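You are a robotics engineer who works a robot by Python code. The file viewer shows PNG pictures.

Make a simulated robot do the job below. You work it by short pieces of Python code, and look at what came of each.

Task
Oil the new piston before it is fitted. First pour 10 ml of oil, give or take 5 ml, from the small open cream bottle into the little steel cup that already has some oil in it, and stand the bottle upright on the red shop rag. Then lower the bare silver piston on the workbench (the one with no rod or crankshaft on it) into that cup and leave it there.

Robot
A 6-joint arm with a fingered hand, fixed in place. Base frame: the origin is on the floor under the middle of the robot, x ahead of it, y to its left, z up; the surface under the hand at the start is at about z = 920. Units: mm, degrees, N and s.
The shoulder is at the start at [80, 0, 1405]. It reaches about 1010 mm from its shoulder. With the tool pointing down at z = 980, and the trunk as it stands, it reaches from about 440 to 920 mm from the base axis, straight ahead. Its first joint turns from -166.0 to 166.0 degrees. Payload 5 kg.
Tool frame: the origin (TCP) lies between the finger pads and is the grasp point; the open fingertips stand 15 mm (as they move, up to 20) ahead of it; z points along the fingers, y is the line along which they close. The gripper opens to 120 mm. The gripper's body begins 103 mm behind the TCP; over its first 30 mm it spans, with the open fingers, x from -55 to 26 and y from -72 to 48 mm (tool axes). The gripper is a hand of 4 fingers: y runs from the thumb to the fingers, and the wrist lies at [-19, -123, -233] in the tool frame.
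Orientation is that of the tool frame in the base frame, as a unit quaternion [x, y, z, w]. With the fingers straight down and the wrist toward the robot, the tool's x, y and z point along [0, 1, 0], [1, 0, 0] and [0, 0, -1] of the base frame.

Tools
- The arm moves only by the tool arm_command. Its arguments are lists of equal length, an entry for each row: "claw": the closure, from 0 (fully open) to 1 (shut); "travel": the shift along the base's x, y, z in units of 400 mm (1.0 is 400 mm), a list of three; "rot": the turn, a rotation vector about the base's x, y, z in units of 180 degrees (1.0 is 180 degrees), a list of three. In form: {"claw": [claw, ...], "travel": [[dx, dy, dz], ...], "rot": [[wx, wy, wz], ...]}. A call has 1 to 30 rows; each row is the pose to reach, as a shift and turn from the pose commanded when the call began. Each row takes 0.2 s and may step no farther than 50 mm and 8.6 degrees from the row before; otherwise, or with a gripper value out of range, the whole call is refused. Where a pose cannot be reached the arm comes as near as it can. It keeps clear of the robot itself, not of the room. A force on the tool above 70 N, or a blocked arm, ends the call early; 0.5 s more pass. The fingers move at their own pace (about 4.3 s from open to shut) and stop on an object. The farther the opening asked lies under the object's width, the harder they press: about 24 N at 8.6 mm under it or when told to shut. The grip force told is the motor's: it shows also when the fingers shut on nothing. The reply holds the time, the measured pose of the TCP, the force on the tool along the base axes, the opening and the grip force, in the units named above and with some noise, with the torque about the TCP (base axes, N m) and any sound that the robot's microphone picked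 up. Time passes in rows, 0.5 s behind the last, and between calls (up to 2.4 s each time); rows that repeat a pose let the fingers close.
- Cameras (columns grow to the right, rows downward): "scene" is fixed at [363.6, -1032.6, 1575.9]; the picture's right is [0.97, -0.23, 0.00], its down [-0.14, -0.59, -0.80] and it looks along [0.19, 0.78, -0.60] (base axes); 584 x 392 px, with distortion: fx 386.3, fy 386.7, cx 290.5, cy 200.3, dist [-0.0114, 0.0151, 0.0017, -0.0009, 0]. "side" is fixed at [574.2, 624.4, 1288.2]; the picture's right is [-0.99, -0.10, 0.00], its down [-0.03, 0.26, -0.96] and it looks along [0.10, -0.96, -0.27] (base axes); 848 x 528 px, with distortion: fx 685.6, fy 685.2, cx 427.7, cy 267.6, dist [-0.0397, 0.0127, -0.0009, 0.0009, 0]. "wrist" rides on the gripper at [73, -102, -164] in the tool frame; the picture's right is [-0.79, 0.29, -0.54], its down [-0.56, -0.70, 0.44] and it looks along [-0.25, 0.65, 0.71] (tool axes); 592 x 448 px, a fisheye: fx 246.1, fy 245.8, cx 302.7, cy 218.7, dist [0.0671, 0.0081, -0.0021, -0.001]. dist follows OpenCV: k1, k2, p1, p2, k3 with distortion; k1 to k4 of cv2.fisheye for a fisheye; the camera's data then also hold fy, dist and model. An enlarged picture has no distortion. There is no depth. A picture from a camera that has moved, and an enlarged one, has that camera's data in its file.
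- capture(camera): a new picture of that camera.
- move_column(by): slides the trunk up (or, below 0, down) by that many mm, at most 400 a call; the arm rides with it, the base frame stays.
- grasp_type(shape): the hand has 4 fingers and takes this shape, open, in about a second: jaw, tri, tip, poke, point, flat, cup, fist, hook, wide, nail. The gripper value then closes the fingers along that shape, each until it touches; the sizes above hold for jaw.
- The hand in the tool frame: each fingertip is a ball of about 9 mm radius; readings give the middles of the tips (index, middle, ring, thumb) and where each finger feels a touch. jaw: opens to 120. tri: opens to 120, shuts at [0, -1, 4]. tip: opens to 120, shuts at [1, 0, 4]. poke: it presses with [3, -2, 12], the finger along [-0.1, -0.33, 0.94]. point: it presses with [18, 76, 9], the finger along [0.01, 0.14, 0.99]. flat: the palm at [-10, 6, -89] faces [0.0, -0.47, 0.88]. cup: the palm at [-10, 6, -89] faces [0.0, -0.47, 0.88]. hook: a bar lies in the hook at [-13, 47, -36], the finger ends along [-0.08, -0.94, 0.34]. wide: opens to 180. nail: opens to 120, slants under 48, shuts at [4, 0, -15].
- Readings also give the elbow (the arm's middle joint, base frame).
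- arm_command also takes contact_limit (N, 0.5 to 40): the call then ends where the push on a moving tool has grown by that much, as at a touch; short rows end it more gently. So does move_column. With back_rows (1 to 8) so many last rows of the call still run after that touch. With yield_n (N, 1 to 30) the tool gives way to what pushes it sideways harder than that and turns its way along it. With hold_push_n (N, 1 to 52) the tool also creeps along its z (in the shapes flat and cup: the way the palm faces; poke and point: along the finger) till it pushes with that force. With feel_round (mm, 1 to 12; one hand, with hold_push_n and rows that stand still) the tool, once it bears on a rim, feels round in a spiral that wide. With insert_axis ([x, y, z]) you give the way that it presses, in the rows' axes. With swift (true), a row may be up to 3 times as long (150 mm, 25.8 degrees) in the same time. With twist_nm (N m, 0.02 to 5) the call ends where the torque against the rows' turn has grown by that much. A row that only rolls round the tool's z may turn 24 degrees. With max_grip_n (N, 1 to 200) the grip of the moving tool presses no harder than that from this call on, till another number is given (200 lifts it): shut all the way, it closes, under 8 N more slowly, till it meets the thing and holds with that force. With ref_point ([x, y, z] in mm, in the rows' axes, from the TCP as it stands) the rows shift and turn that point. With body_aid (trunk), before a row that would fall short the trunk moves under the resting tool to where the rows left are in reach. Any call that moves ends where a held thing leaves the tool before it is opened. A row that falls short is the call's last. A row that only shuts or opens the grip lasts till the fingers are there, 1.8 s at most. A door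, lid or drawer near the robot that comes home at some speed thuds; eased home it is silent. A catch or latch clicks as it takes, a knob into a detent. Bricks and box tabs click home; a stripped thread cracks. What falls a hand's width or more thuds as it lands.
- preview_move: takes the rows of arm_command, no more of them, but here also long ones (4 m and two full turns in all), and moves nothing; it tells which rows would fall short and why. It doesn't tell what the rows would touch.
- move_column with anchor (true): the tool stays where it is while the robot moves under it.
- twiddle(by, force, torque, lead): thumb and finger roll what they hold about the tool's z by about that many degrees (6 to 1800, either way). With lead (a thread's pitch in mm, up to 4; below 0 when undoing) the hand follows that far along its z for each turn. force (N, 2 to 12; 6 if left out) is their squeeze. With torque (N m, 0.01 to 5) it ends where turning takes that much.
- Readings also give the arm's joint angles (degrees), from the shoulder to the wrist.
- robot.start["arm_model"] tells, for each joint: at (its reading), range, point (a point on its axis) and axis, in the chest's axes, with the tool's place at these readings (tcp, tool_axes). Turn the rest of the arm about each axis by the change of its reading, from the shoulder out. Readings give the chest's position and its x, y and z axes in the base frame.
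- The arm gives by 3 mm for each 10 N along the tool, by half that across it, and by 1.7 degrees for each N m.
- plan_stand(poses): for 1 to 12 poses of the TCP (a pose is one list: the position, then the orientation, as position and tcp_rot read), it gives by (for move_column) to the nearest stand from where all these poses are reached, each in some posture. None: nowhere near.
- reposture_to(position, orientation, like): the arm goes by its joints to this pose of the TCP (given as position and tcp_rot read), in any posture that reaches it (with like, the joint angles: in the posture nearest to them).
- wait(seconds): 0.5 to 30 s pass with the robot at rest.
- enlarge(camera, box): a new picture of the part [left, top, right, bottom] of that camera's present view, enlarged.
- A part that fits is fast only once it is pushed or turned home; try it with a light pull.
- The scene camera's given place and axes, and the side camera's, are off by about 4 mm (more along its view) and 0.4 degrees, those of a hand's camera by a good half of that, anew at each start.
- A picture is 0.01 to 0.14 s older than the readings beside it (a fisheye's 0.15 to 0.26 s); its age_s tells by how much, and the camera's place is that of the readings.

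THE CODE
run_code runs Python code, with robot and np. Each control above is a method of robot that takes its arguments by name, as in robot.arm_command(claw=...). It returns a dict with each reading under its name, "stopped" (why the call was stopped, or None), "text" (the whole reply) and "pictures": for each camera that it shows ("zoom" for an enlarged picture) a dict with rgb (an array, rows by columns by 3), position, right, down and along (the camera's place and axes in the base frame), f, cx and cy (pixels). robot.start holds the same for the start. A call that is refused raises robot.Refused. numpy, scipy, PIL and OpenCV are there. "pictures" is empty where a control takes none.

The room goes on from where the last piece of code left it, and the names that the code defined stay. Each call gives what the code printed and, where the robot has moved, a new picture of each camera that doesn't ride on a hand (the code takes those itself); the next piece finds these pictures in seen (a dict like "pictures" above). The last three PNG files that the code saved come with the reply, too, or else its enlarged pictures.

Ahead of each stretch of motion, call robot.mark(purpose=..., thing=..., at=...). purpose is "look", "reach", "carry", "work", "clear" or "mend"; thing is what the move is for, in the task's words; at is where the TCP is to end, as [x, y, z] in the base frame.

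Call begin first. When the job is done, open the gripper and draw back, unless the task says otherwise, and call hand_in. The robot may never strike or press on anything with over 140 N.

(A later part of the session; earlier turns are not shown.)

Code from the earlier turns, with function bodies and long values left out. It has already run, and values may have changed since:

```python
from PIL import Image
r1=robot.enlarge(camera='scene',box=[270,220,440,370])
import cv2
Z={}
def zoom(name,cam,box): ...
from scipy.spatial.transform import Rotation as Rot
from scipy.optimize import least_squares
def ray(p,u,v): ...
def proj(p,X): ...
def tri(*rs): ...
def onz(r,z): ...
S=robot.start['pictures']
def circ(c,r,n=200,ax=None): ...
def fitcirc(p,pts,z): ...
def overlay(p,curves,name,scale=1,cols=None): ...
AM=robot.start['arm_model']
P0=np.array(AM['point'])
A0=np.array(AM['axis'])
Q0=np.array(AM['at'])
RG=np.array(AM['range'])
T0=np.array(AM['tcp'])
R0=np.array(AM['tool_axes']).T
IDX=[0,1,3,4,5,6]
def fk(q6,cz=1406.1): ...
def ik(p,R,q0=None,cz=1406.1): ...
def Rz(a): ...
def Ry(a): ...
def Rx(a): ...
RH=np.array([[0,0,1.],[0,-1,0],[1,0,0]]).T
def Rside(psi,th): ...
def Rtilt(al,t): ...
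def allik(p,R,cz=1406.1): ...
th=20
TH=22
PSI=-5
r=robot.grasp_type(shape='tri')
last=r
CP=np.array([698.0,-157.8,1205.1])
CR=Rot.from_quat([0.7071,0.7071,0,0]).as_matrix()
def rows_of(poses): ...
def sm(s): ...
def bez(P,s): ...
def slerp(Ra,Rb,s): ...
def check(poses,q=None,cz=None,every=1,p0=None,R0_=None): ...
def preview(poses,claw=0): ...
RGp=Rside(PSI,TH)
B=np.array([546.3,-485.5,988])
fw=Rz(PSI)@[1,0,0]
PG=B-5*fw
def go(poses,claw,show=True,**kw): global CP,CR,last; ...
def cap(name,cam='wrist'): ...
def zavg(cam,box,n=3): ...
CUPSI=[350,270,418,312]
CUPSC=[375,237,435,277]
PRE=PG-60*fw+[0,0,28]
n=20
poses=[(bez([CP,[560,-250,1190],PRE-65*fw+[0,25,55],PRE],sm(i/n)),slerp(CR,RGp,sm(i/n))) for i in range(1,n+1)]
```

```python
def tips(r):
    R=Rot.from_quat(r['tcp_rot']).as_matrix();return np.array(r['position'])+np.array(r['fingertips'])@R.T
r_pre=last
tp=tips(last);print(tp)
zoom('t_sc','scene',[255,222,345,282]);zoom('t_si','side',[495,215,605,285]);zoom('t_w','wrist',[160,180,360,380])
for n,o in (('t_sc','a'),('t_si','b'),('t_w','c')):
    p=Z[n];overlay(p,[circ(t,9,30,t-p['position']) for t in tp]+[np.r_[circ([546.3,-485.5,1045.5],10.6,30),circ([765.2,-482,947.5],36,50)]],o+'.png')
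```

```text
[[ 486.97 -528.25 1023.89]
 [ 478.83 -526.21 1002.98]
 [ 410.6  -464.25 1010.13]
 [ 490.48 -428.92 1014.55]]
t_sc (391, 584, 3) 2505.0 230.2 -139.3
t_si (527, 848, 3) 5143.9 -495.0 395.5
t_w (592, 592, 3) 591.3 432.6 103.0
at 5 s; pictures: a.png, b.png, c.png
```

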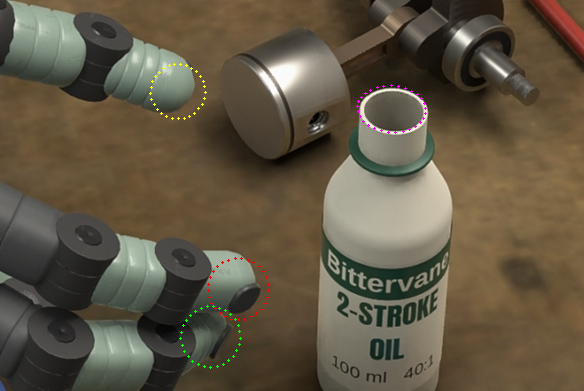

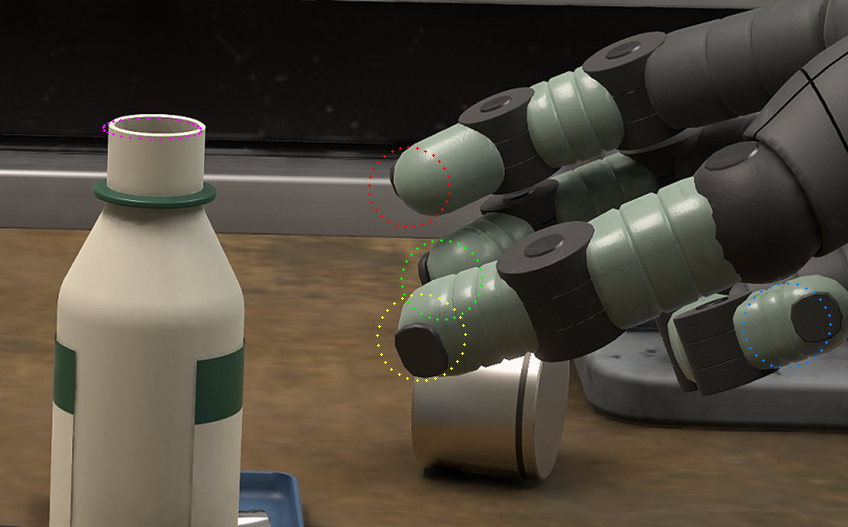

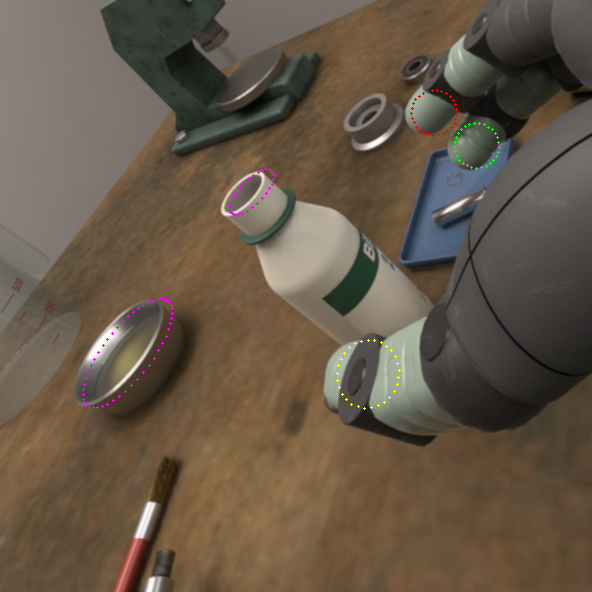

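```python
for k in ('scene','side','wrist'): Z['S'+k]=S[k]
def camof(p):
    if np.allclose(p['position'],S['scene']['position'],atol=0.2): return 0
    if np.allclose(p['position'],S['side']['position'],atol=0.2): return 1
    return 2
CAL=np.zeros(18)
def corr(p,cal=None):
    cal=CAL if cal is None else cal
    c=cal[6*camof(p):6*camof(p)+6]
    M=np.stack([p['right'],p['down'],p['along']],1);q=dict(p)
    q['position']=p['position']+M@c[:3];M=M@cv2.Rodrigues(np.radians(c[3:]))[0]
    q['right'],q['down'],q['along']=M.T;return q
OBS={'mouth':[('bot_sc',296,59,1.5),('bot_si',421,57,1.5),('w0',371,513,1.5),('t_w',245,193,1.5)],
 'cup':[('cup_sc',298,170,2),('cup_si',411,186,3),('w0',298,166,1.5),('t_w',123,353,1.5)],
 'hole':[('pis_sc',297,120,2),('pis_si',426,138,3)],
 'cap':[('rag_sc',221,308,1),('rag_si',772,81,1.5),('w0',78,10,1.5)],
 'ragA':[('rag_sc',66,117,1.5),('rag_si',596,419,1.5),('Swrist',134,198,1.5)],
 'ragB':[('rag_sc',310,79,1.5),('rag_si',47,407,1.5),('Swrist',184,143,1.5)],
 'ragC':[('rag_sc',457,211,1.5),('rag_si',291,163,1.5),('Swrist',252,185,1.5)],
 'ragD':[('rag_sc',187,259,1.5),('rag_si',714,170,1.5),('Swrist',217,249,1.5)],
 'bush':[('a0',366,298,1.5),('bot_si',139,242,2),('w0',404,374,1.5),('t_w',367,114,1.5)],
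 'bear':[('bot_si',208,236,3),('w0',431,412,1.5),('t_w',415,67,1.5),('Sscene',387,370,1)]}
Z['a0']=r1['pictures']['zoom']
KN=[(tp[0],'t_sc',228,278,3),(tp[0],'t_si',428,179,4),(tp[0],'t_w',427,111,2),(tp[3],'t_sc',168,88,2.5),(tp[3],'t_si',437,328,6),(tp[3],'t_w',358,377,4),(tp[1],'t_w',470,146,2),(tp[1],'t_si',462,272,6)]
def BA():
    global CAL,PT
    names=list(OBS);X0=np.array([tri(*[ray(Z[a],u,v) for a,u,v,s in OBS[n]])[0] for n in names])
    pri=np.array([3,3,5,.3,.3,.3]*2+[2,2,3,.2,.2,.2])
    def f(x):
        cal=x[:18];X=x[18:].reshape(-1,3);res=[cal/pri];cs={}
        def C(a):
            if a not in cs: cs[a]=corr(Z[a],cal)
            return cs[a]
        for n,Xi in zip(names,X):
            for a,u,v,s in OBS[n]: res.append((proj(C(a),Xi)[0]-[u,v])/s)
        for Xi,a,u,v,s in KN: res.append((proj(C(a),Xi)[0]-[u,v])/s)
        return np.concatenate(res)
    r=least_squares(f,np.r_[np.zeros(18),X0.ravel()],loss='soft_l1')
    CAL=r.x[:18];PT=dict(zip(names,r.x[18:].reshape(-1,3)));print(CAL.reshape(3,6));print(PT);print(r.fun.round(1))
BA()
```

```text
[[ 0.23  1.31  1.5  -0.03  0.19  0.01]
 [-0.82  0.01  1.21 -0.16 -0.15 -0.32]
 [ 2.16  0.09  0.82  0.1   0.08 -0.02]]
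{'mouth': array([ 549.28, -487.46, 1043.42]), 'cup': array([ 769.16, -483.35,  944.62]), 'hole': array([ 459.99, -649.51,  960.85]), 'cap': array([ 798.69, -178.59,  932.85]), 'ragA': array([792.58,  91.48, 919.47]), 'ragB': array([990.17, 106.39, 919.03]), 'ragC': array([1005.11,  -90.4 ,  919.  ]), 'ragD': array([ 807.49, -104.63,  919.88]), 'bush': array([ 633.68, -661.54,  940.92]), 'bear': array([ 614.15, -721.49,  927.96])}
[ 0.1  0.4  0.3 -0.1  0.6  0.  -0.3  0.   0.2 -0.5 -0.5 -1.1  1.1  0.   0.3  0.5  0.4 -0.1 -0.   0.1  0.1 -0.   0.  -0.1 -0.1  0.  -0.2 -0.4 -0.   0.3  0.3
 -1.2  0.5 -1.   0.  -0.   0.   0.  -0.   0.   0.1  0.   0.1 -0.3 -0.2  0.3 -0.3 -0.2 -2.7  0.8  0.7 -0.3  0.3  0.2 -0.6 -1.1 -0.   0.1  0.  -0.  -0.  -0.4
 -0.2  0.1 -0.3 -0.2 -0.4  1.   0.   0.1  0.1  0.3 -0.   0.2 -0.7 -0.2 -1.  -0.2  0.1  0.5  0.1  0.3 -0.6  0.2  0.3  1.8  0.2 -0.4  0.3  1.1  0.2 -0.8  0.6
  0.   0.2 -0.4  0.2  0.2 -0.2 -0.3]
at 5 s; pictures: none, as the robot has not moved
```

```python
w=robot.wait(seconds=3);print(w['text']);F0=w
B=np.array([549.3,-487.4,986]);PG=B-4.5*fw-np.array([0.3,0.7,0])
n=7;P_=CP.copy()
poses=[(bez([P_,PG-25*fw+[0,0,4],PG],sm(i/n)),RGp) for i in range(1,n+1)]+[(PG,RGp)]*5
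cl=list(np.linspace(0.33,0.45,n))+[0.52,0.58,0.66,0.8,0.8]
robot.mark(purpose='reach',thing='small open cream bottle',at=PG.round(0).tolist())
go(poses,cl,max_grip_n=12)
zoom('g_sc','scene',[255,222,365,295]);zoom('g_si','side',[460,215,600,310]);zoom('g_w','wrist',[190,170,390,370])
```

```text
time: 8.3
position: [481.8, -478.5, 1015.9]
tcp_rot: [0.829, -0.037, 0.558, 0.022]
contact_force: [0.3, -0.3, 0.0]
mean force: [0.04, -0.09, 0.14]
ft_torque: [0.02, -0.06, 0.01]
opening: 81.1
grasp_force: 0.1
shape: tri
fingertips: [[11.3, 49.1, 5.2], [-11.2, 47.9, 5.4], [-32.5, -8.1, -65.0], [0.2, -50.1, 4.4]]
joint angles: [60.6, 2.5, 0.0, 108.6, 24.1, -42.0, 52.9]
elbow: [108.7, -47.8, 998.4]
trunk travel left (down, up): [-685.0, 155.0]
chest position: [0.0, -0.1, 1406.1]
chest axes: [[1.0, 0.0, 0.0], [0.0, 1.0, 0.0001], [0.0, -0.0001, 1.0]]
time: 13.1
position: [543.1, -487.3, 985.3]
tcp_rot: [0.829, -0.037, 0.557, 0.022]
contact_force: [0.1, 0.0, -0.6]
mean force: [-0.02, -0.06, 0.05]
ft_torque: [-0.03, 0.03, 0.0]
opening: 34.3
grasp_force: 11.7
shape: tri
fingertips: [[11.2, 25.8, 3.8], [-11.6, 26.2, 3.8], [-33.2, -7.1, -74.2], [0.0, -26.4, 3.2]]
touch: [[10.3, 20.3, 4.5], [-10.9, 19.6, 7.1], -, [1.2, -19.9, 4.8]]
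joint angles: [54.0, 7.0, 0.0, 97.9, 17.2, -34.1, 59.0]
elbow: [134.1, -70.9, 1007.3]
joints allow a turn about the tool's z of: [140.0, -10.0]
trunk travel left (down, up): [-685.0, 155.0]
chest position: [0.0, -0.1, 1406.1]
chest axes: [[1.0, 0.0, 0.0], [0.0, 1.0, 0.0001], [0.0, -0.0001, 1.0]]
err [-1.42  0.41 -0.7 ] [0.29 0.19 0.07] None
g_sc (391, 584, 3) 2049.2 188.3 -112.8
g_si (527, 848, 3) 3789.0 -142.4 291.2
g_w (592, 592, 3) 621.0 337.3 134.9
at 13 s; pictures: scene, side, g_sc.png, g_si.png, g_w.png
```

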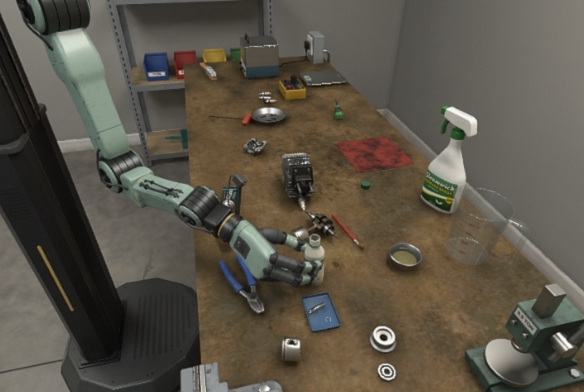

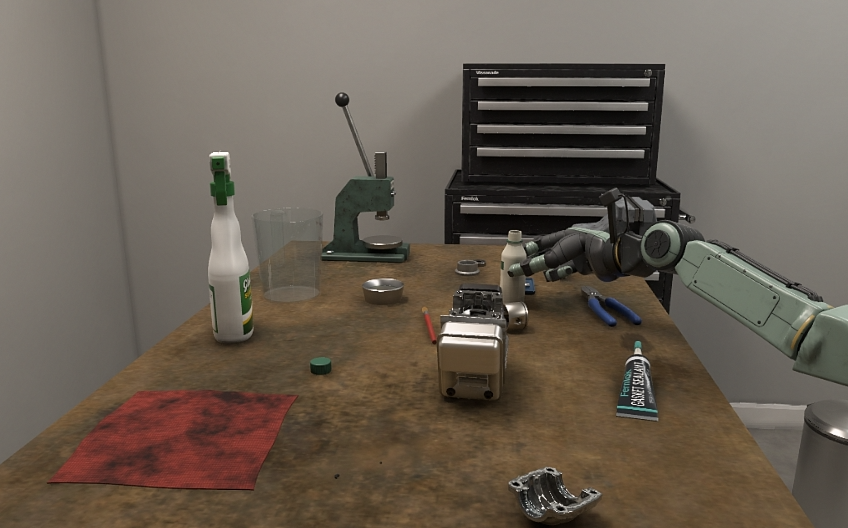

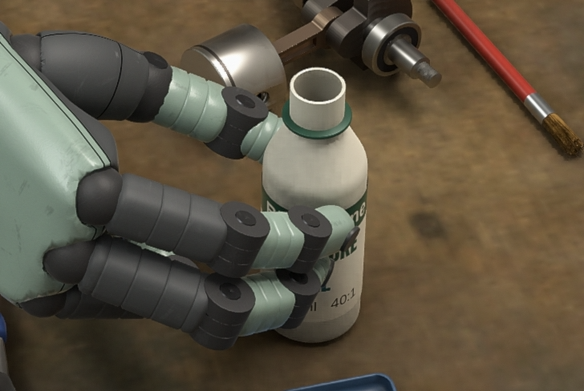

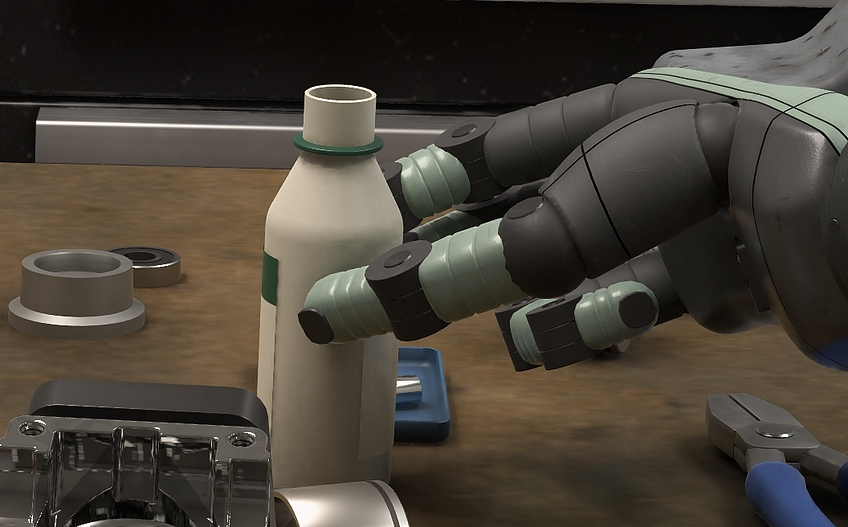

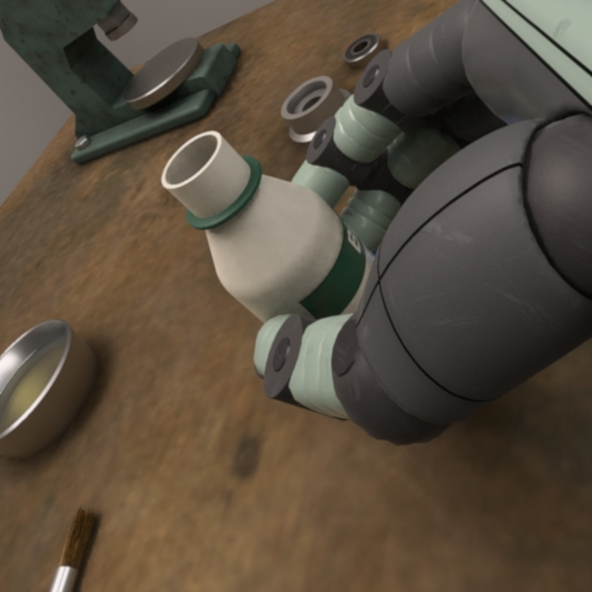

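```python
r_g=last
def pose(r): return np.array(r['position']),Rot.from_quat(r['tcp_rot']).as_matrix()
m,e=tri(ray(corr(Z['g_sc']),318,84),ray(corr(Z['g_si']),340,93),ray(corr(Z['g_w']),192,160));print(m,e)
pg,Rg=pose(r_g)
MT=Rg.T@(m-pg);AT=Rg.T@np.array([0,0,1.]);print(MT,AT)
prof=[(0,10.6),(18,10.6),(20,11.5),(38,20.5),(120,20.5),(123.5,18)]
def bottle_curves(p,R): return [circ(p+R@(MT-AT*d),r,40,R@AT) for d,r in prof]
for n,o in (('g_sc','a'),('g_si','b'),('g_w','c')): overlay(corr(Z[n]),bottle_curves(pg,Rg),o+'.png')
ds=np.linspace(0,122,489);ri=np.interp(ds,[0,19,38,122],[9.6,9.6,19.6,19.6])
def vol(t,head=0):
    t=np.radians(t);u=9.6-(ds*np.cos(t)+head)/np.sin(t)
    c=np.clip(u/ri,-1,1);return (ri**2*(np.arccos(c)-c*np.sqrt(1-c*c))).sum()*0.25/1000
print([(t,round(vol(t))) for t in range(30,96,5)])
AL=40;PHI=17
RUP=Rz(AL-PHI-PSI)@RGp
LIPT=MT+RUP.T@(Rz(AL)@np.array([10.3,0,0]))
CUP=np.array([769.2,-483.3]);da=(Rz(AL)@[1,0,0])
def lipz(t): return np.interp(t,[0,35,50,60,70,80,90,105],[1060,1039,1018,1001,984,971,965,962])
def pourpose(t,z=None):
    R=Rtilt(AL,t)@RUP;lip=np.r_[CUP,lipz(t) if z is None else z]-5*da
    return lip-R@LIPT,R
pE,RE=pourpose(40)
n=16
poses=[(bez([CP,CP+[0,0,55],pE+[-70,0,35],pE],sm(i/n)),slerp(CR,RE,sm(np.clip((i-2)/(n-2),0,1)))) for i in range(1,n+1)]
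ext=[pourpose(t) for t in range(48,100,8)]
check(poses+ext);preview(poses+ext,0.8)
print([round(min(c[:,2].min() for c in bottle_curves(*q))) for q in poses+ext])
print([round(min(np.linalg.norm(np.concatenate([circ(q[0]+q[1]@(MT-AT*d),np.interp(d,*zip(*prof)),40,q[1]@AT) for d in range(0,123,2)])[:,None]-circ([*CUP,945],36,80)[None],axis=2).min(),99)) for q in poses+ext])
```

```text
[ 548.81 -483.2  1043.38] [0.4, 0.52, 0.8]
[ 55.77  -4.85 -17.01] [ 0.93 -0.   -0.38]
[(30, 119), (35, 118), (40, 118), (45, 117), (50, 117), (55, 115), (60, 113), (65, 108), (70, 102), (75, 90), (80, 70), (85, 45), (90, 22), (95, 5)]
0 [ 545. -488.  988.] step 2 0.0 [ 54.   7.  98.  17. -34.  59.] e0 elb [ 133.  -73. 1007.] wr [ 333. -346. 1057.]
1 [ 545. -488.  993.] step 5 0.0 [ 54.   7.  98.  17. -34.  60.] e0 elb [ 134.  -73. 1007.] wr [ 333. -346. 1062.]
2 [ 547. -489. 1000.] step 7 0.7 [ 54.   8.  99.  16. -36.  60.] e0 elb [ 136.  -76. 1008.] wr [ 335. -348. 1070.]
3 [ 552. -490. 1007.] step 9 2.0 [ 54.   9.  99.  16. -38.  58.] e0 elb [ 141.  -83. 1010.] wr [ 339. -352. 1082.]
4 [ 561. -492. 1015.] step 12 3.0 [ 53.  11.  99.  16. -41.  56.] e0 elb [ 149.  -93. 1014.] wr [ 347. -359. 1095.]
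5 [ 574. -496. 1020.] step 15 3.9 [ 53.  13.  98.  16. -43.  53.] e0 elb [ 160. -105. 1019.] wr [ 359. -369. 1108.]
6 [ 591. -500. 1024.] step 18 4.5 [ 52.  17.  96.  15. -46.  49.] e0 elb [ 174. -120. 1027.] wr [ 376. -380. 1121.]
7 [ 611. -504. 1026.] step 20 4.9 [ 51.  20.  93.  15. -48.  46.] e0 elb [ 191. -136. 1037.] wr [ 397. -391. 1133.]
8 [ 632. -509. 1025.] step 22 5.2 [ 50.  24.  89.  14. -49.  42.] e0 elb [ 209. -152. 1049.] wr [ 421. -403. 1143.]
9 [ 654. -513. 1022.] step 23 5.2 [ 48.  27.  84.  13. -50.  38.] e0 elb [ 227. -166. 1063.] wr [ 446. -413. 1151.]
10 [ 675. -517. 1018.] step 22 4.9 [ 47.  31.  79.  13. -50.  34.] e0 elb [ 245. -178. 1077.] wr [ 471. -422. 1157.]
11 [ 694. -519. 1012.] step 19 4.5 [ 46.  34.  74.  12. -50.  31.] e0 elb [ 261. -188. 1092.] wr [ 494. -429. 1161.]
12 [ 709. -520. 1007.] step 16 3.9 [ 45.  37.  69.  11. -50.  28.] e0 elb [ 275. -196. 1105.] wr [ 514. -434. 1163.]
13 [ 720. -521. 1003.] step 12 3.0 [ 44.  39.  65.  10. -49.  26.] e0 elb [ 286. -201. 1116.] wr [ 528. -438. 1165.]
14 [ 727. -521.  999.] step 8 2.0 [ 44.  41.  63.  10. -49.  25.] e0 elb [ 293. -204. 1123.] wr [ 538. -439. 1165.]
15 [ 729. -521.  998.] step 3 0.7 [ 44.  41.  62.  10. -49.  24.] e0 elb [ 295. -205. 1126.] wr [ 541. -440. 1165.]
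16 [ 726. -524.  994.] step 6 8.0 [ 42.  42.  62.   2. -50.  24.] e0 elb [ 304. -201. 1129.] wr [ 557. -427. 1173.]
17 [ 723. -526.  989.] step 6 8.0 [ 40.  43.  61.  -7. -51.  24.] e0 elb [ 313. -195. 1133.] wr [ 574. -413. 1175.]
18 [ 722. -527.  984.] step 6 8.0 [ 38.  43.  59. -15. -52.  25.] e0 elb [ 324. -189. 1137.] wr [ 592. -397. 1174.]
19 [ 721. -528.  979.] step 5 8.0 [ 36.  45.  56. -23. -52.  25.] e0 elb [ 335. -182. 1143.] wr [ 612. -381. 1170.]
20 [ 721. -528.  977.] step 2 8.0 [ 33.  46.  53. -32. -53.  26.] e0 elb [ 347. -176. 1151.] wr [ 632. -364. 1164.]
21 [ 722. -527.  981.] step 4 8.0 [ 31.  48.  49. -40. -54.  27.] e0 elb [ 360. -169. 1161.] wr [ 653. -346. 1161.]
22 [ 724. -525.  986.] step 6 8.0 [ 29.  50.  43. -49. -54.  29.] e0 elb [ 375. -163. 1175.] wr [ 674. -329. 1156.]
every row is in reach
fingertips at the last pose, as now bent (base frame): [[748.0, -539.0, 985.0], [731.0, -549.0, 995.0], [708.0, -497.0, 1062.0], [706.0, -506.0, 976.0]]
[922, 927, 934, 941, 947, 952, 955, 956, 955, 952, 948, 944, 940, 936, 933, 932, 932, 932, 932, 934, 940, 952, 958]
[99, 99, 99, 99, 99, 99, 99, 99, 97, 80, 64, 49, 38, 29, 24, 22, 25, 24, 20, 15, 10, 12, 15]
at 13 s; pictures: scene, side, a.png, b.png, c.png
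```

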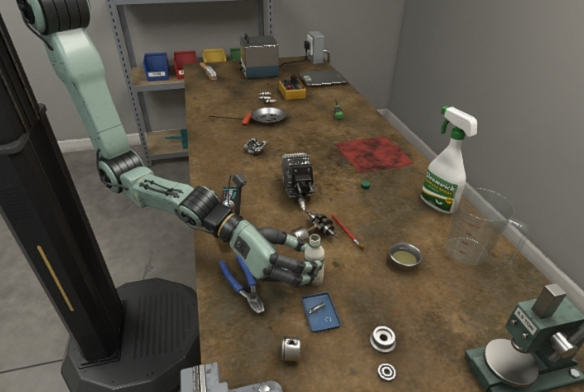

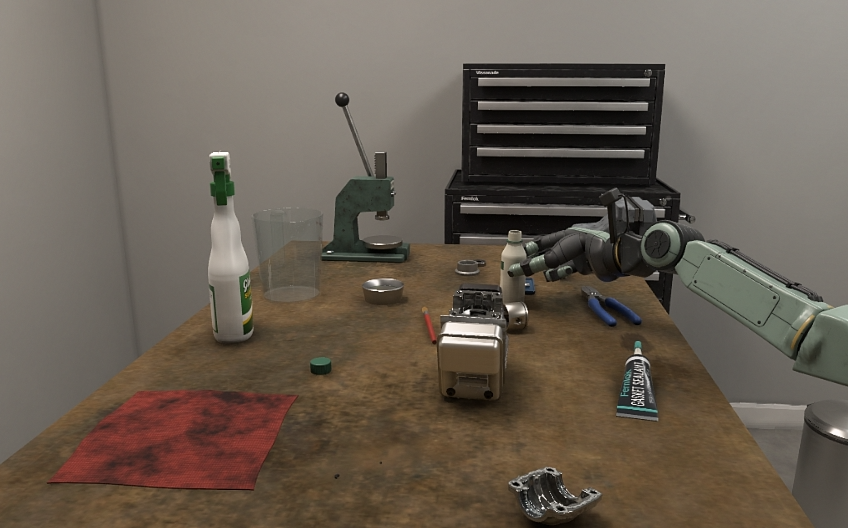

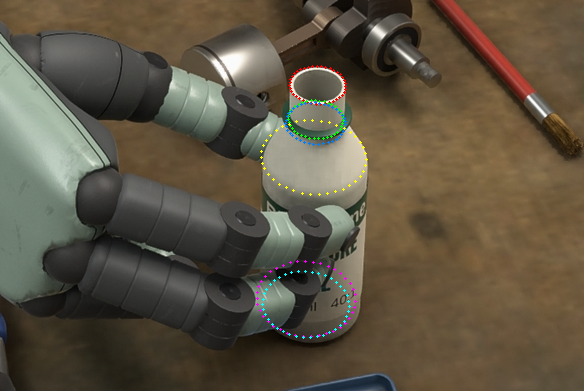

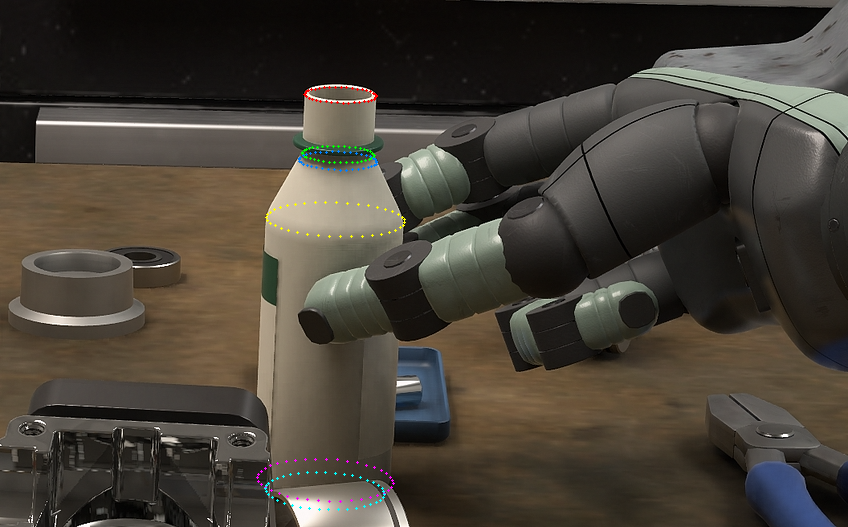

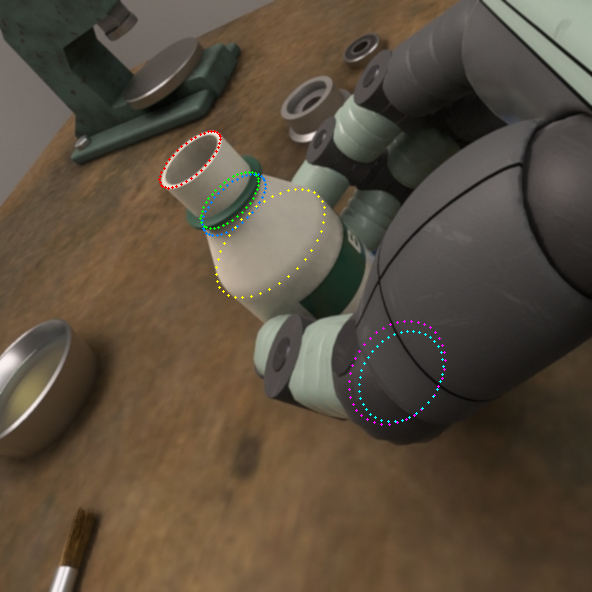

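```python
pE,RE=pourpose(45,lipz(45)+3)
n=16
poses=[(bez([CP,CP+[0,0,55],pE+[-70,0,35],pE],sm(i/n)),slerp(CR,RE,sm(np.clip((i-2)/(n-2),0,1)))) for i in range(1,n+1)]
robot.mark(purpose='carry',thing='small open cream bottle',at=pE.round(0).tolist())
go(poses,0.8)
w=robot.wait(seconds=2);print(w['mean force']);r_45=w
zoom('p_sc','scene',[330,195,450,285]);zoom('p_si','side',[345,225,465,315]);zoom('p_w','wrist',[170,170,390,390])
```

```text
time: 16.8
position: [726.6, -520.9, 997.6]
tcp_rot: [0.938, 0.256, 0.226, 0.049]
contact_force: [0.0, 0.3, -1.0]
ft_torque: [0.01, -0.01, 0.01]
opening: 33.1
grasp_force: 11.9
shape: tri
fingertips: [[11.3, 26.8, 5.1], [-11.0, 26.0, 4.8], [-33.4, -4.8, -78.4], [0.0, -26.9, 3.9]]
touch: [[11.1, 20.3, 4.2], [-10.6, 18.9, 7.3], -, [1.4, -19.0, 5.2]]
joint angles: [42.4, 41.4, 0.0, 63.1, 4.3, -50.7, 24.4]
elbow: [301.1, -201.9, 1127.7]
joints allow a turn about the tool's z of: [70.0, -60.0]
trunk travel left (down, up): [-685.0, 155.0]
chest position: [0.1, -0.1, 1406.1]
chest axes: [[1.0, 0.0, -0.0001], [0.0, 1.0, 0.0002], [0.0001, -0.0002, 1.0]]
err [-0.33  1.97 -1.08] [-0.14  0.13  0.12] None
[-0.08, -0.01, -0.61]
p_sc (391, 584, 3) 1680.8 -141.9 23.3
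p_si (527, 848, 3) 4007.1 556.7 249.3
p_w (592, 592, 3) 535.6 364.7 118.2
at 19 s; pictures: scene, side, p_sc.png, p_si.png, p_w.png
```

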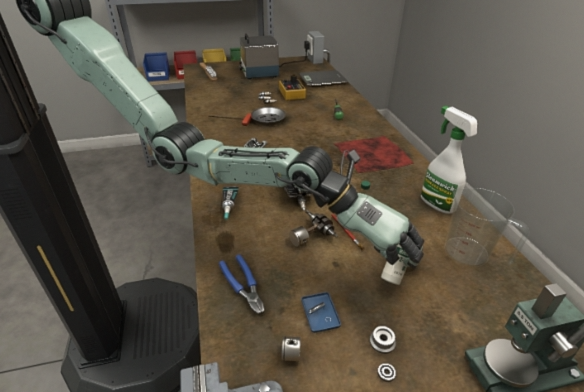

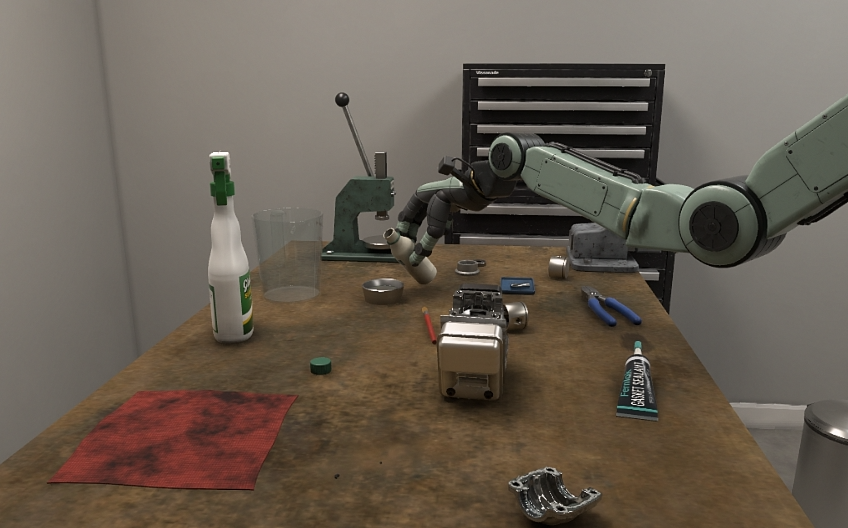

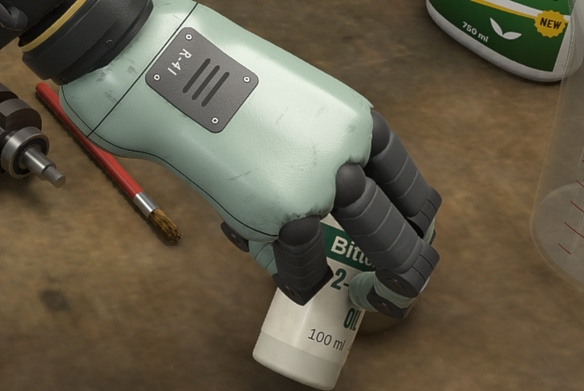

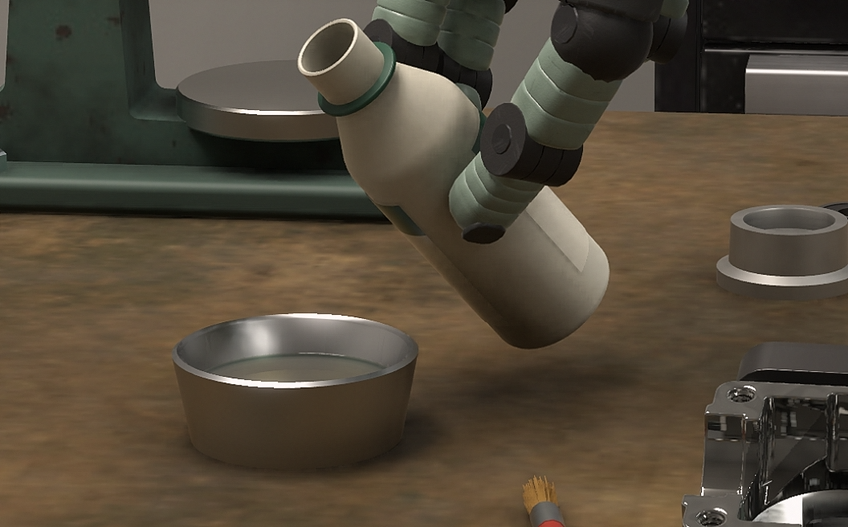

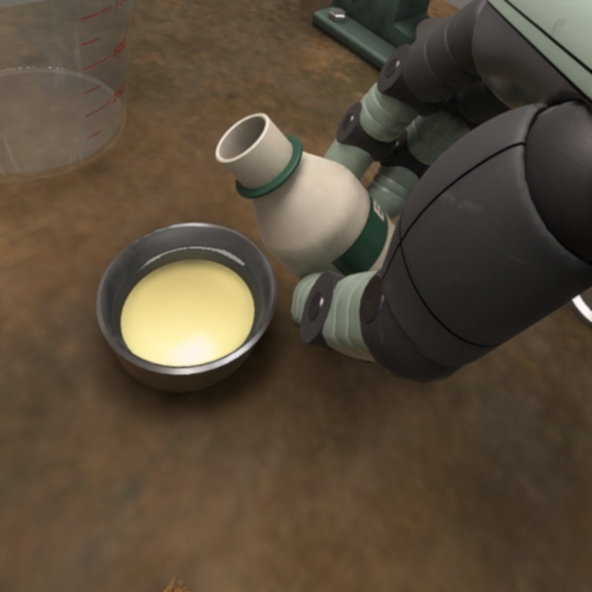

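```python
p45,R45=pose(r_45)
OBS['cup'].append(('p_w',186.5,297,1.5));BA()
m,e=tri(ray(corr(Z['p_si']),328,47),ray(corr(Z['p_w']),242,138));print(m,e,R45.T@(m-p45),MT)
def raydist(rr,a,d):
    o,v=rr;n=np.cross(v,d);return abs((a-o)@n)/np.linalg.norm(n)
sil=[('p_si',430,259),('p_si',490,328),('p_si',560,198),('p_si',600,245),('p_sc',256,345),('p_sc',272,303),('p_sc',340,372),('p_sc',358,330)]
def f(x):
    M=x[:3];A=np.array([x[3],x[4],0.7]);A/=np.linalg.norm(A)
    res=[raydist(ray(corr(Z[a]),u,v),M,A)-x[5] for a,u,v in sil]
    for a,u,v in (('p_si',328,47),('p_w',242,138)):
        o,d=ray(corr(Z[a]),u,v);res+=list(np.cross(M-o,d))
    return res
rr=least_squares(f,[*m,.5,.45,20.5]);A=np.array([*rr.x[3:5],.7]);A/=np.linalg.norm(A)
print(rr.x,rr.fun,'tilt',np.degrees(np.arccos(A[2])),'az',np.degrees(np.arctan2(A[1],A[0])))
MT=R45.T@(rr.x[:3]-p45);AT=R45.T@A;print(MT,AT*100)
def level_px(p):
    im=p['rgb'].astype(float)
    out=[]
    for x0,x1 in ((300,320),(340,360),(380,400),(520,540)):
        g=im[120:250,x0:x1,0].mean(1);g=cv2.GaussianBlur(g[:,None],(1,0),sigmaX=0.1,sigmaY=1.5)[:,0]
        d=np.diff(np.log(g));k=np.argmin(d[20:100])+20;out.append(int(120+k))
    return out
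Z['cup1']=zavg('side',CUPSI,2);print(level_px(Z['cup0']),level_px(Z['cup1']))
cz_=PT['cup'][2]
for z in (930,933,936,939): 
    ri_=34.4-(cz_-z)*0.17;q=proj(corr(Z['cup0']),circ([*PT['cup'][:2],z],ri_,720));print(z,ri_,q[:,1].min())
for n,o in (('p_si','b'),('p_w','c')): overlay(corr(Z[n]),[np.concatenate(bottle_curves(p45,R45)),circ(PT['cup'],36,60),circ(PT['cup'],34.4,60),circ(PT['cup']-[0,0,11],32.5,60)],o+'.png',1.5 if o=='c' else 1)
```

```text
[[ 0.36  1.53  4.91 -0.04  0.18 -0.01]
 [-0.47 -0.02  1.68 -0.19 -0.16 -0.47]
 [ 2.74 -0.19  1.78 -0.02 -0.04 -0.03]]
{'mouth': array([ 549.18, -487.3 , 1043.27]), 'cup': array([ 768.63, -481.91,  944.14]), 'hole': array([ 460.14, -648.61,  961.11]), 'cap': array([ 797.98, -178.33,  932.3 ]), 'ragA': array([791.8 ,  91.31, 918.77]), 'ragB': array([989.13, 106.65, 918.06]), 'ragC': array([1004.08,  -89.79,  918.08]), 'ragD': array([ 806.75, -104.44,  919.27]), 'bush': array([ 633.43, -660.37,  940.9 ]), 'bear': array([ 613.96, -720.05,  928.1 ])}
[ 0.1  0.5  1.  -0.1  0.6 -0.  -0.2 -0.   0.3 -0.6 -0.5 -1.6  1.4 -0.1  0.6 -0.1 -0.2 -0.2  0.3  0.3  0.3 -0.  -0.   0.2 -0.5  0.2 -0.4 -1.  -0.1  0.7 -0.2
 -1.5  0.5  0.2  1.9 -2.1 -0.2  0.  -0.2 -0.   0.1  0.1  0.2 -0.  -0.2 -0.3 -0.2  0.3 -0.3 -0.2 -2.8  0.9  0.7 -0.2  0.3  0.2 -0.8 -1.1 -0.   0.1  0.  -0.1
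 -0.2 -0.4 -0.2  0.1 -0.3 -0.2 -0.5  1.   0.1  0.1  0.2  0.1 -0.1  0.1 -0.6 -0.1 -1.  -0.3 -0.   0.4  0.2  0.3 -0.5  0.2  0.4  2.2  0.2 -0.4  0.2  0.8  0.2
 -0.8  0.5 -0.  -0.  -0.2  0.2  0.  -0.2 -0.3]
[ 760.04 -492.69 1033.04] [0.21, 0.21] [ 54.63  -2.36 -15.2 ] [ 55.77  -4.85 -17.01]
[ 759.83 -492.45 1033.26    0.48    0.43   20.66] [-0.39  0.53  0.35 -0.01 -0.43  0.2  -0.25 -0.01  0.3   0.05  0.01 -0.12 -0.2   0.05] tilt 42.6037541257896 az 41.95693169297261
[ 54.68  -2.62 -15.49] [ 90.74  -1.03 -42.02]
[202, 196, 193, 200] [201, 196, 193, 200]
930 31.99559522907473 217.41789859522797
933 32.50559522907473 196.00950142155733
936 33.01559522907473 174.5898996031383
939 33.52559522907473 153.15908434130094
at 19 s; pictures: b.png, c.png
```

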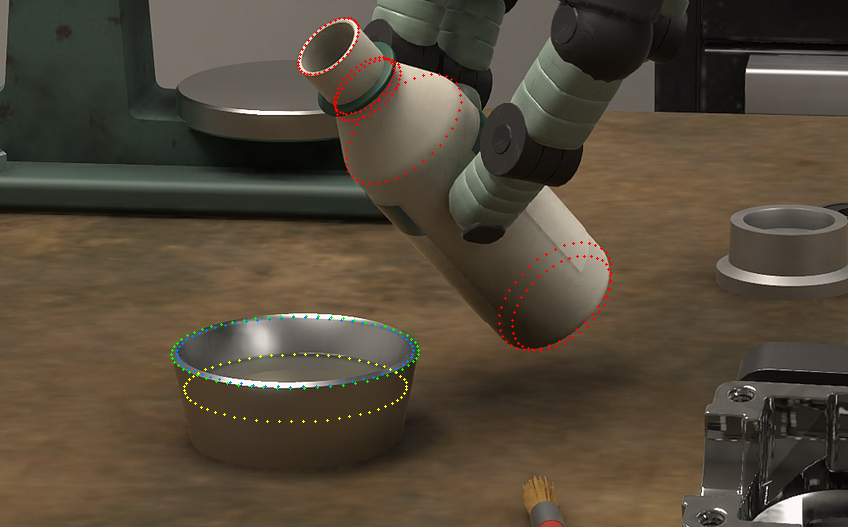

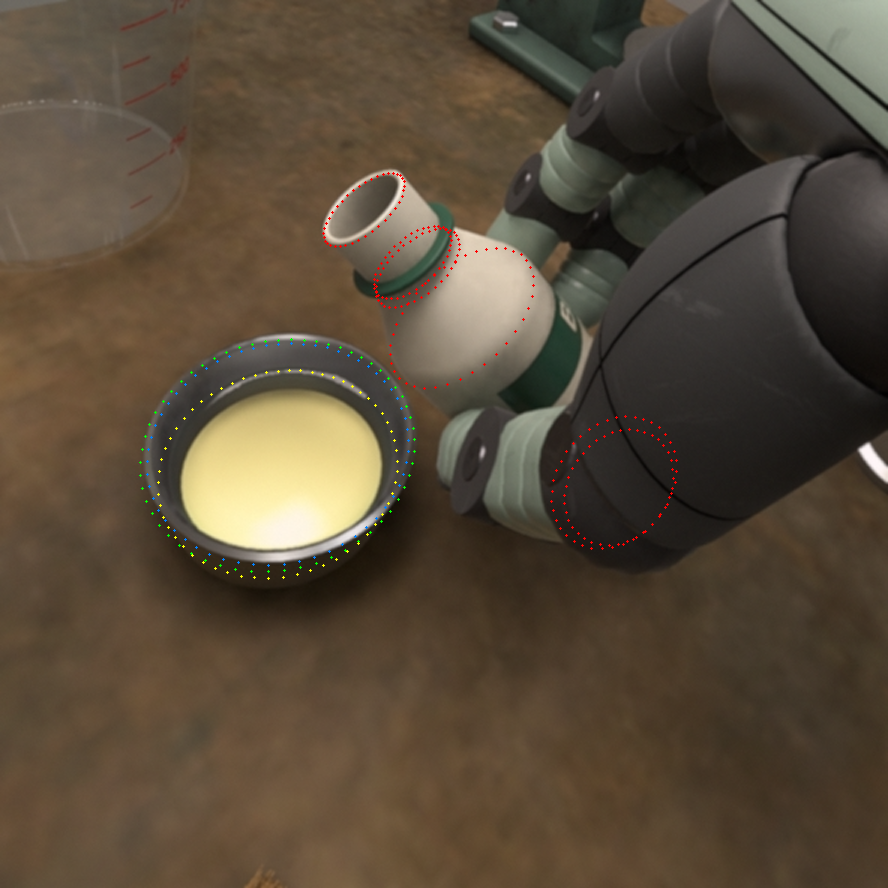

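```python
CUP=np.array([769.0,-483.0])
LIPT=MT+RUP.T@(Rz(AL)@np.array([10.3,0,0]))
def pourpose(t):
    R=Rtilt(AL,t)@RUP;lip=np.r_[CUP,lipz(t-2.4)+1.5]-5*da-np.array([0,1.5,0])
    return lip-R@LIPT,R
TILT=45;L0=np.array(level_px(Z['cup1']))
def look():
    a=robot.enlarge(camera='side',box=CUPSI)['pictures']['zoom'];Image.fromarray(a['rgb']).save('a.png');Z['cupn']=a
    L=np.array(level_px(a));print('tilt',TILT,'level',L,'ml',(L0-L)/2.13)
    zoom('p_si','side',[350,238,460,308]);zoom('p_w','wrist',[185,150,345,310])
def tilt_to(t,n,ease=True):
    global TILT
    poses=[pourpose(TILT+(t-TILT)*(sm(i/n) if ease else i/n)) for i in range(1,n+1)]
    r=go(poses,0.8,show=False);TILT=t;print(r['time'],r['position'],r['grasp_force']);return r
print(pourpose(45)[0],CP)
robot.mark(purpose='work',thing='pour 10 ml of oil from the bottle into the little steel cup',at=pourpose(84)[0].round(0).tolist())
tilt_to(64,7);look()
```

```text
[ 725.86 -521.63 1001.88] [ 726.93 -522.87  998.68]
err [-2.55  1.17  0.88] [0.18 0.25 0.02] None
20.5 [718.5, -524.5, 991.1] 11.9
tilt 64 level [201 196 193 200] ml [0. 0. 0. 0.]
p_si (527, 848, 3) 5150.0 594.5 222.4
p_w (592, 592, 3) 826.3 440.6 251.5
at 21 s; pictures: scene, side, a.png, p_si.png, p_w.png
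```

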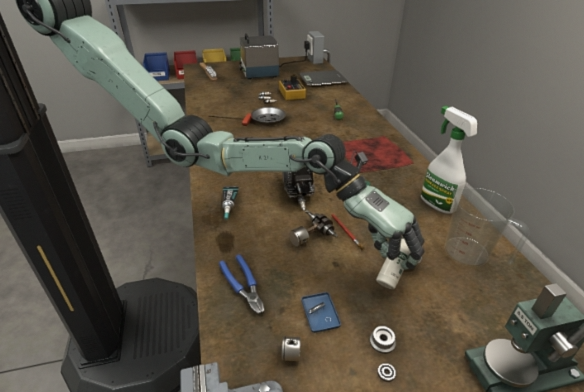

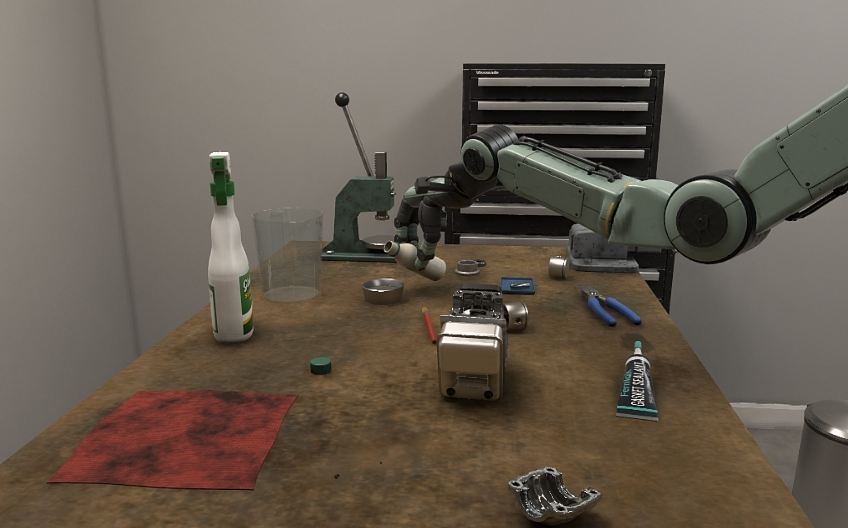

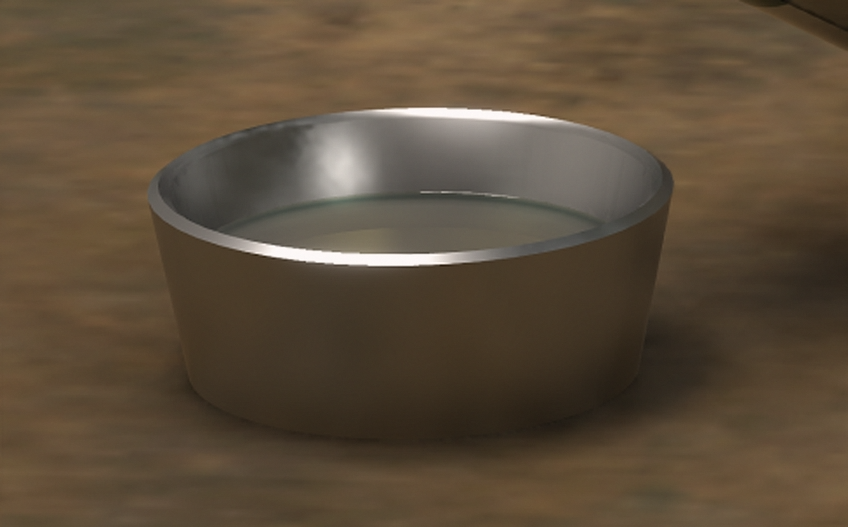

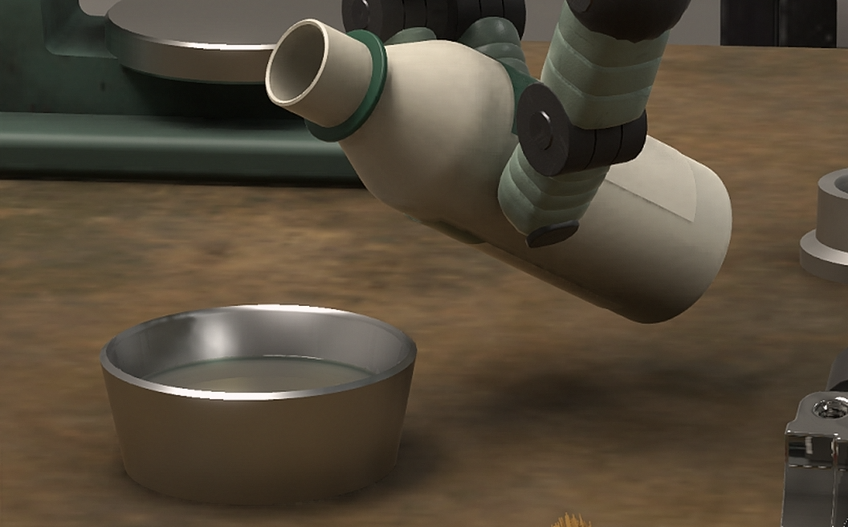

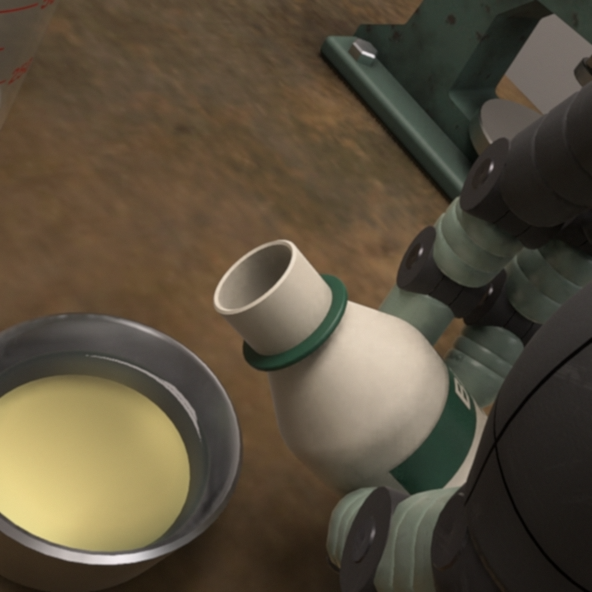

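```python
pp,RR=pose(last)
m,e=tri(ray(corr(Z['p_si']),297,62),ray(corr(Z['p_w']),255,277));print(m,e,RR.T@(m-pp),MT,'lip',pp+RR@LIPT)
tilt_to(70,4);look()
```

```text
[ 760.78 -491.12 1010.33] [0.17, 0.17] [ 55.1   -0.36 -15.36] [ 54.68  -2.62 -15.49] lip [ 762.65 -486.55 1000.58]
err [-0.03  2.11 -1.26] [-0.02 -0.1   0.2 ] None
21.6 [720.5, -524.0, 984.9] 12.0
tilt 70 level [202 196 194 200] ml [-0.47  0.   -0.47  0.  ]
p_si (527, 848, 3) 5150.0 594.5 222.4
p_w (592, 592, 3) 826.3 440.6 251.5
at 22 s; pictures: scene, side, a.png, p_si.png, p_w.png
```

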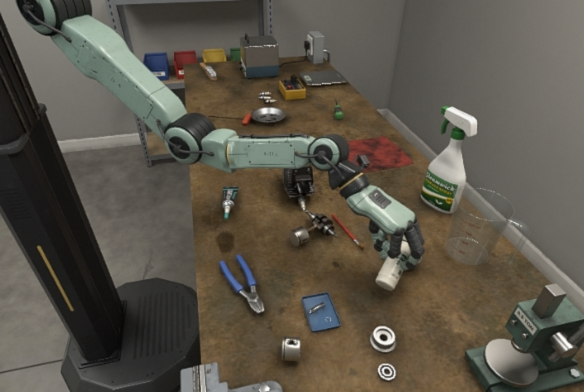

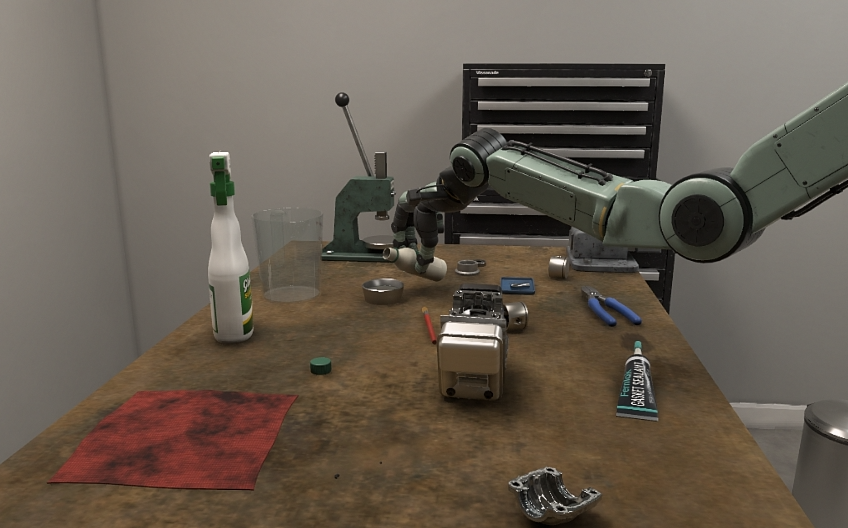

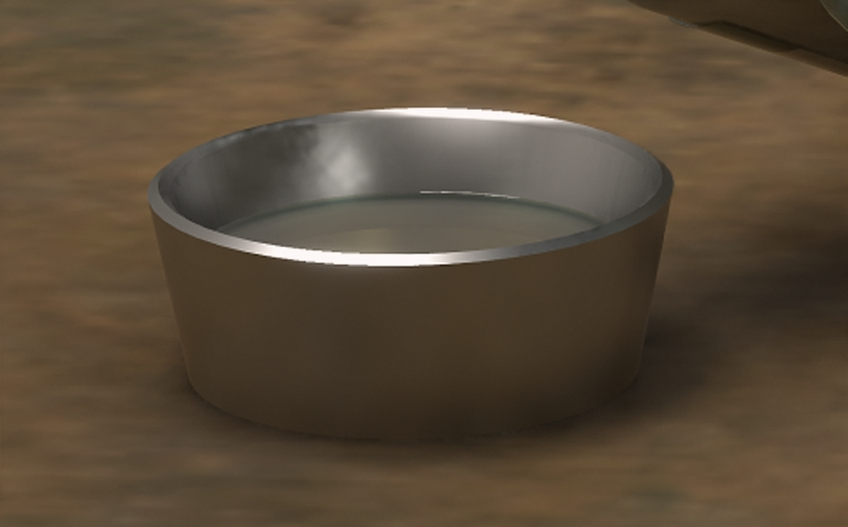

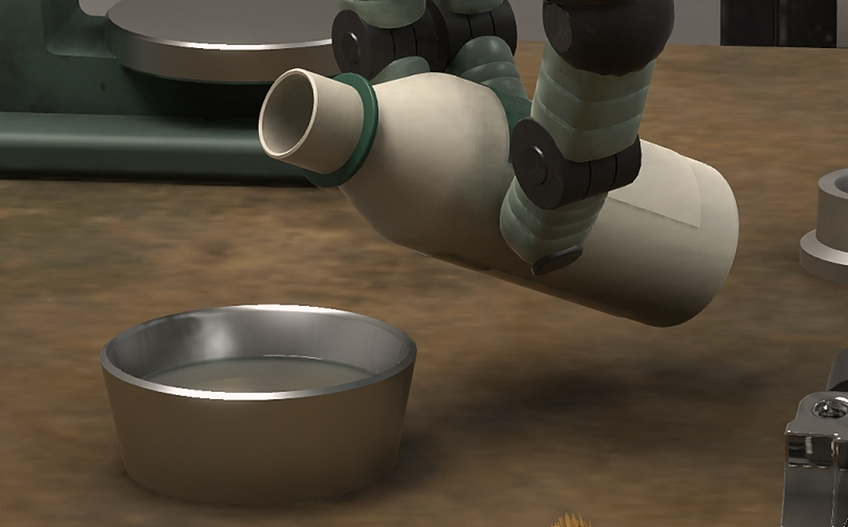

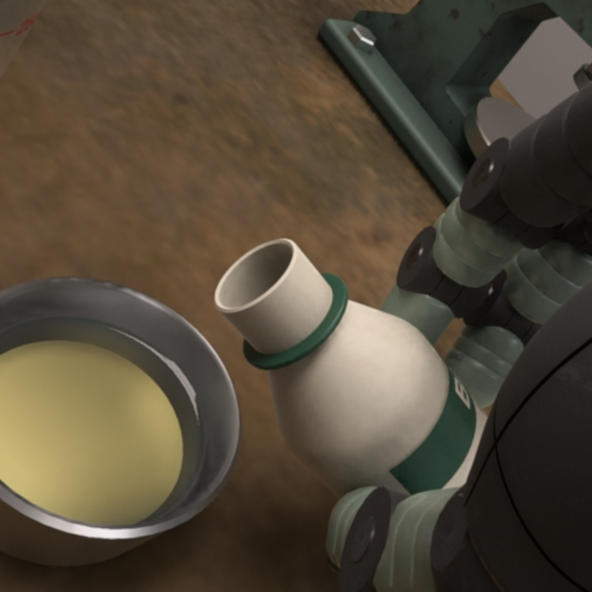

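```python
def look():
    a=robot.enlarge(camera='side',box=CUPSI)['pictures']['zoom'];Z['cupn']=a
    L=np.array(level_px(a));print('tilt',TILT,'level',L,'ml',(L0-L)/2.13)
    b=robot.enlarge(camera='side',box=[350,238,460,308])['pictures']['zoom'];Z['p_si']=b
    c=robot.enlarge(camera='wrist',box=[175,160,315,300])['pictures']['zoom'];Z['p_w2']=c
    Image.fromarray(np.hstack([b['rgb'],cv2.resize(c['rgb'],(527,527))])).save('b.png')
tilt_to(74,3);look()
```

```text
err [ 0.04  0.77 -0.11] [-0.08  0.24  0.03] None
22.6 [720.5, -525.4, 984.0] 11.8
tilt 74 level [202 196 194 200] ml [-0.47  0.   -0.47  0.  ]
at 23 s; pictures: scene, side, b.png
```

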